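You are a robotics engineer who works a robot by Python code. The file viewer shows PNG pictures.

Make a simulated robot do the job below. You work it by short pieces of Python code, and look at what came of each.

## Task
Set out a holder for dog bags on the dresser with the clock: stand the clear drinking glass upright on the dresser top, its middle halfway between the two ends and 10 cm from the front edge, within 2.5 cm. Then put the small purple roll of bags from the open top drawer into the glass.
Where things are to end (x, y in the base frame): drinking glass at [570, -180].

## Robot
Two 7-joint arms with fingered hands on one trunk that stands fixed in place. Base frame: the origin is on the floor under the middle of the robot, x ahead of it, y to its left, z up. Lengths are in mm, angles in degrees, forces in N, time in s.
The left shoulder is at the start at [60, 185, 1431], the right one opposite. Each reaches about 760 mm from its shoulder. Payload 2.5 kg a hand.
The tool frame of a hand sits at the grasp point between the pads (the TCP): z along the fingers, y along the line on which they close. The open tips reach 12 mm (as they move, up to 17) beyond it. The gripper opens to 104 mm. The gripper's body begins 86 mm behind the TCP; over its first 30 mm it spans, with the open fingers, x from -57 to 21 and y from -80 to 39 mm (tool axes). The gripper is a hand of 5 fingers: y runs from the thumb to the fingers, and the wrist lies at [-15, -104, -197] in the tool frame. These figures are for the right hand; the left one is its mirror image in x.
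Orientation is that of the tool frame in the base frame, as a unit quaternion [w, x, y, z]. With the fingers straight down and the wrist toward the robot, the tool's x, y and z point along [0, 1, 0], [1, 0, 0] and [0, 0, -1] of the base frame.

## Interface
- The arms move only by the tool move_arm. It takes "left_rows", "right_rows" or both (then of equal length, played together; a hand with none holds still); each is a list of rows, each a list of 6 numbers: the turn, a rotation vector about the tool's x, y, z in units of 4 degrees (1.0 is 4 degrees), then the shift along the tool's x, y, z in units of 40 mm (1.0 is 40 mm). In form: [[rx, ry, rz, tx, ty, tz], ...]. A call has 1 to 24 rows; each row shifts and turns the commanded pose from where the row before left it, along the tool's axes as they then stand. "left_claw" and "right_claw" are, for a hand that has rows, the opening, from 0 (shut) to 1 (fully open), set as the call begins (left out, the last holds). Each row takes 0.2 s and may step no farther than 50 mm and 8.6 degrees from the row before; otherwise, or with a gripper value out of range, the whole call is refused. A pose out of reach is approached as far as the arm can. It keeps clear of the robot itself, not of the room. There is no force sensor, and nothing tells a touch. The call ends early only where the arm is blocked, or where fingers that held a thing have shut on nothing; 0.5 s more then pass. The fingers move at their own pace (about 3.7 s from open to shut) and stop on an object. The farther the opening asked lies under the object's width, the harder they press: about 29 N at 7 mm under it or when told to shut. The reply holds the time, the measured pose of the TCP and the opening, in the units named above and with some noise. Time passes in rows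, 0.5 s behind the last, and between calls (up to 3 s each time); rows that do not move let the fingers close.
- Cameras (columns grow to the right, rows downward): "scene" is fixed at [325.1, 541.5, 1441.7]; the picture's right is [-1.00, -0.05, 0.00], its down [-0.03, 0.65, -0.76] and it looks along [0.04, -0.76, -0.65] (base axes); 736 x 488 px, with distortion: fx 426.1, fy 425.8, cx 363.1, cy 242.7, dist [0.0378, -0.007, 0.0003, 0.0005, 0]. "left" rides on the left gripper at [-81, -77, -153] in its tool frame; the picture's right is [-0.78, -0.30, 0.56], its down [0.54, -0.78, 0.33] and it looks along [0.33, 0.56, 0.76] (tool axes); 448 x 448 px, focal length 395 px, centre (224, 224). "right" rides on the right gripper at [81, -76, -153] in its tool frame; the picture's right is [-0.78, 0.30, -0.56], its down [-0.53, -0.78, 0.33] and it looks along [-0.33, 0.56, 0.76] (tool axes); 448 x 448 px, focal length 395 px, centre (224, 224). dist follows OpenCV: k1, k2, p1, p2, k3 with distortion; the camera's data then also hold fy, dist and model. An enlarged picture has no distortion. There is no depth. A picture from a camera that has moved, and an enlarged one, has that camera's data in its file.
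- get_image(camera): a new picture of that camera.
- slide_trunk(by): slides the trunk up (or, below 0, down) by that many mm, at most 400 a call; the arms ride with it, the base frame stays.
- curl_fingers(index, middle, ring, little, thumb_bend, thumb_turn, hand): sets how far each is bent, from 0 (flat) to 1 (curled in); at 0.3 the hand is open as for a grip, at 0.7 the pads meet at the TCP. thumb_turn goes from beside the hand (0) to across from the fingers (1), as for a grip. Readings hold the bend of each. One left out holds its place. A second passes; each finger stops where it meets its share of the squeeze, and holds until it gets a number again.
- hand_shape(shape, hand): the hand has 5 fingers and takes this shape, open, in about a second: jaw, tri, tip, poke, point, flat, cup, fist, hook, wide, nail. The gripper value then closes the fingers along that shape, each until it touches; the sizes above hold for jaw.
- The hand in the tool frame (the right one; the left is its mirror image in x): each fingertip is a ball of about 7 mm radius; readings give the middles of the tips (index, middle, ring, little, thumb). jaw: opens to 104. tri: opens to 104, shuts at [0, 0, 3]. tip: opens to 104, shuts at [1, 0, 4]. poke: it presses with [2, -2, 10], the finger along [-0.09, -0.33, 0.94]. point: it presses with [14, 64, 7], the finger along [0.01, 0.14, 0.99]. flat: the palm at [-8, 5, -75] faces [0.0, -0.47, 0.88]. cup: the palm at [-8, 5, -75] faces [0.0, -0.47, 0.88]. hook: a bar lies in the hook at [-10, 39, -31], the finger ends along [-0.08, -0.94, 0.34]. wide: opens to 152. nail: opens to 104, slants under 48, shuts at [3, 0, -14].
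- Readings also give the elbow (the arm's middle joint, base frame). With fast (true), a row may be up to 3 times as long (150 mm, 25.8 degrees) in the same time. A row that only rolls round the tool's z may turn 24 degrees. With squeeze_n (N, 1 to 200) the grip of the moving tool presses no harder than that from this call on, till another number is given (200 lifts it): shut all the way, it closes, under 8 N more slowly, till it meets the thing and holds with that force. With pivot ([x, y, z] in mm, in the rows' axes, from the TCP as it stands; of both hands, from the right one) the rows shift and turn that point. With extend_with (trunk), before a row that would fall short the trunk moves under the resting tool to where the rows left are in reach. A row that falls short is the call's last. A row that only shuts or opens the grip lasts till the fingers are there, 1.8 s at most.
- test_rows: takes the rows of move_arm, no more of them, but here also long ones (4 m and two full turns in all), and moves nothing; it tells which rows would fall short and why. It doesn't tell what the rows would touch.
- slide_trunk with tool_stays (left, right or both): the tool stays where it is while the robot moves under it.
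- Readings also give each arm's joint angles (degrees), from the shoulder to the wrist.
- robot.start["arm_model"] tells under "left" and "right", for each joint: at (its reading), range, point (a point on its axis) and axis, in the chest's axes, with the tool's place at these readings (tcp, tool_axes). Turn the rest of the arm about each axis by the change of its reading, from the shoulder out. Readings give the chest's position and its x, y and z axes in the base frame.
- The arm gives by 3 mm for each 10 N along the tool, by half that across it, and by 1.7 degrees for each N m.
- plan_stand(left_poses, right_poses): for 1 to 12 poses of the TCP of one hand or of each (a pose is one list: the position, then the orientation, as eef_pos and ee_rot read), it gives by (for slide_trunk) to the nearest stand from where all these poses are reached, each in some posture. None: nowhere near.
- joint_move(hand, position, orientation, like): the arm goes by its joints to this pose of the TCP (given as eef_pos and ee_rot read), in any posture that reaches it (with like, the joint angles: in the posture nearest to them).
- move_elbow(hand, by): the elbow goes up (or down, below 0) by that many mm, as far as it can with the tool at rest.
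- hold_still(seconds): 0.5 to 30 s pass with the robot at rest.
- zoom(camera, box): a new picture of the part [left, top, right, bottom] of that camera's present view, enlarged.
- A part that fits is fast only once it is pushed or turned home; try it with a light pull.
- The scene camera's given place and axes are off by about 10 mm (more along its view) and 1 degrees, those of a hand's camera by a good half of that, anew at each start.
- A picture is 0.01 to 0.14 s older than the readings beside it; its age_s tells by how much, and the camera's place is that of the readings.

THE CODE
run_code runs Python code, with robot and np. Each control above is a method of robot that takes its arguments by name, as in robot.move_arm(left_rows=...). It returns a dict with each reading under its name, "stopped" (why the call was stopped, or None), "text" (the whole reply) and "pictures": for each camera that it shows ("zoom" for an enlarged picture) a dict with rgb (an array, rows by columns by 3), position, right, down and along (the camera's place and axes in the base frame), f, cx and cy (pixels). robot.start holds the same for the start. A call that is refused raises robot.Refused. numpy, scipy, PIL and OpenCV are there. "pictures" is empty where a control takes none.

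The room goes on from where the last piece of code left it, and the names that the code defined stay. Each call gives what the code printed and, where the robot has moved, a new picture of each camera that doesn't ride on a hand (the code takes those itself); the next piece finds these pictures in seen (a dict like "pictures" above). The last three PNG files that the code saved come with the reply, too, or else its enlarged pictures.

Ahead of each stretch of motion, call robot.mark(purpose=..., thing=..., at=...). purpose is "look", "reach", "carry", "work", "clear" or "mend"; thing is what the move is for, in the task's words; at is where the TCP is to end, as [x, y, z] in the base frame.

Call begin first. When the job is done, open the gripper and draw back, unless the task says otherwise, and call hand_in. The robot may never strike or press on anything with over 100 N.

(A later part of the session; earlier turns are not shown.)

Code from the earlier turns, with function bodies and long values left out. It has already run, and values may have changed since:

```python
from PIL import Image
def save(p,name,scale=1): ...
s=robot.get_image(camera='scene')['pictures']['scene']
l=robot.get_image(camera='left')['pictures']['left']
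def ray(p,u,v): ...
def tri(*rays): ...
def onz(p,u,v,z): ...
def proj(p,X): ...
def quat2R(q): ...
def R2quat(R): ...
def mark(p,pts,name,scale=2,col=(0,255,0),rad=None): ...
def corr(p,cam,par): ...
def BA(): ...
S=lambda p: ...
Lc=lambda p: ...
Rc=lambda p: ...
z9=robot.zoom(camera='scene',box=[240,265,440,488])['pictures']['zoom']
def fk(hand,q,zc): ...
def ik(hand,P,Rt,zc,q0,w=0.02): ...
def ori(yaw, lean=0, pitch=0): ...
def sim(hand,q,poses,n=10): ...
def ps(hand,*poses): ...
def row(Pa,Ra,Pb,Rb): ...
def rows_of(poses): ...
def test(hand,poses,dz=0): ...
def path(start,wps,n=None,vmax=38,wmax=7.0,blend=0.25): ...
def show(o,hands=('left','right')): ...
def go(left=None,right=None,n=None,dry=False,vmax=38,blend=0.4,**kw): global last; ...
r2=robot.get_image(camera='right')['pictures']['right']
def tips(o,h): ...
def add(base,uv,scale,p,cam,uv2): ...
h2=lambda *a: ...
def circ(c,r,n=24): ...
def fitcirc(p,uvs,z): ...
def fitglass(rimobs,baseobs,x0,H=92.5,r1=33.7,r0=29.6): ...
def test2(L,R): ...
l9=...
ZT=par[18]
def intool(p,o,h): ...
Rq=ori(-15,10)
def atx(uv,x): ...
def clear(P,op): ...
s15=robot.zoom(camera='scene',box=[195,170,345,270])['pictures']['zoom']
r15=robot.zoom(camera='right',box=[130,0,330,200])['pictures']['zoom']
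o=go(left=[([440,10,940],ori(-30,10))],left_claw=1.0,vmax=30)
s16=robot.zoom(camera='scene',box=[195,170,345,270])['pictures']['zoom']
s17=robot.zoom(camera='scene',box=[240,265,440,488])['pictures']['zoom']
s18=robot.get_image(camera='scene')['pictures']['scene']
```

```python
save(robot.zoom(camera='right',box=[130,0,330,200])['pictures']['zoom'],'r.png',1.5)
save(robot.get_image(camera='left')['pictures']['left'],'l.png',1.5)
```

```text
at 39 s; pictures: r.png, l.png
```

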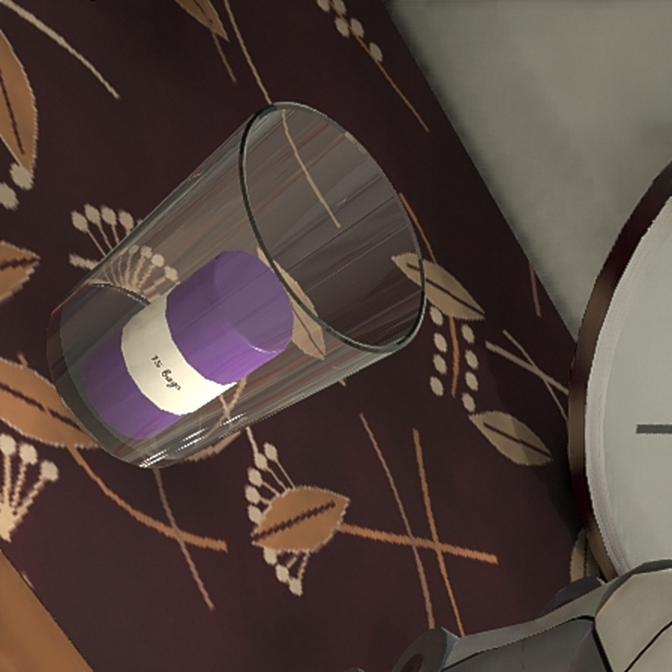

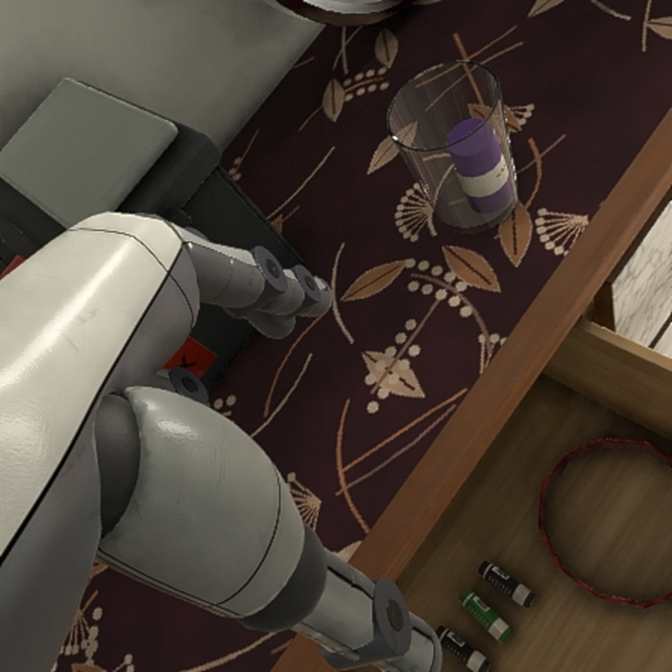

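Request:
hand_in()

```text
Handed in.
```

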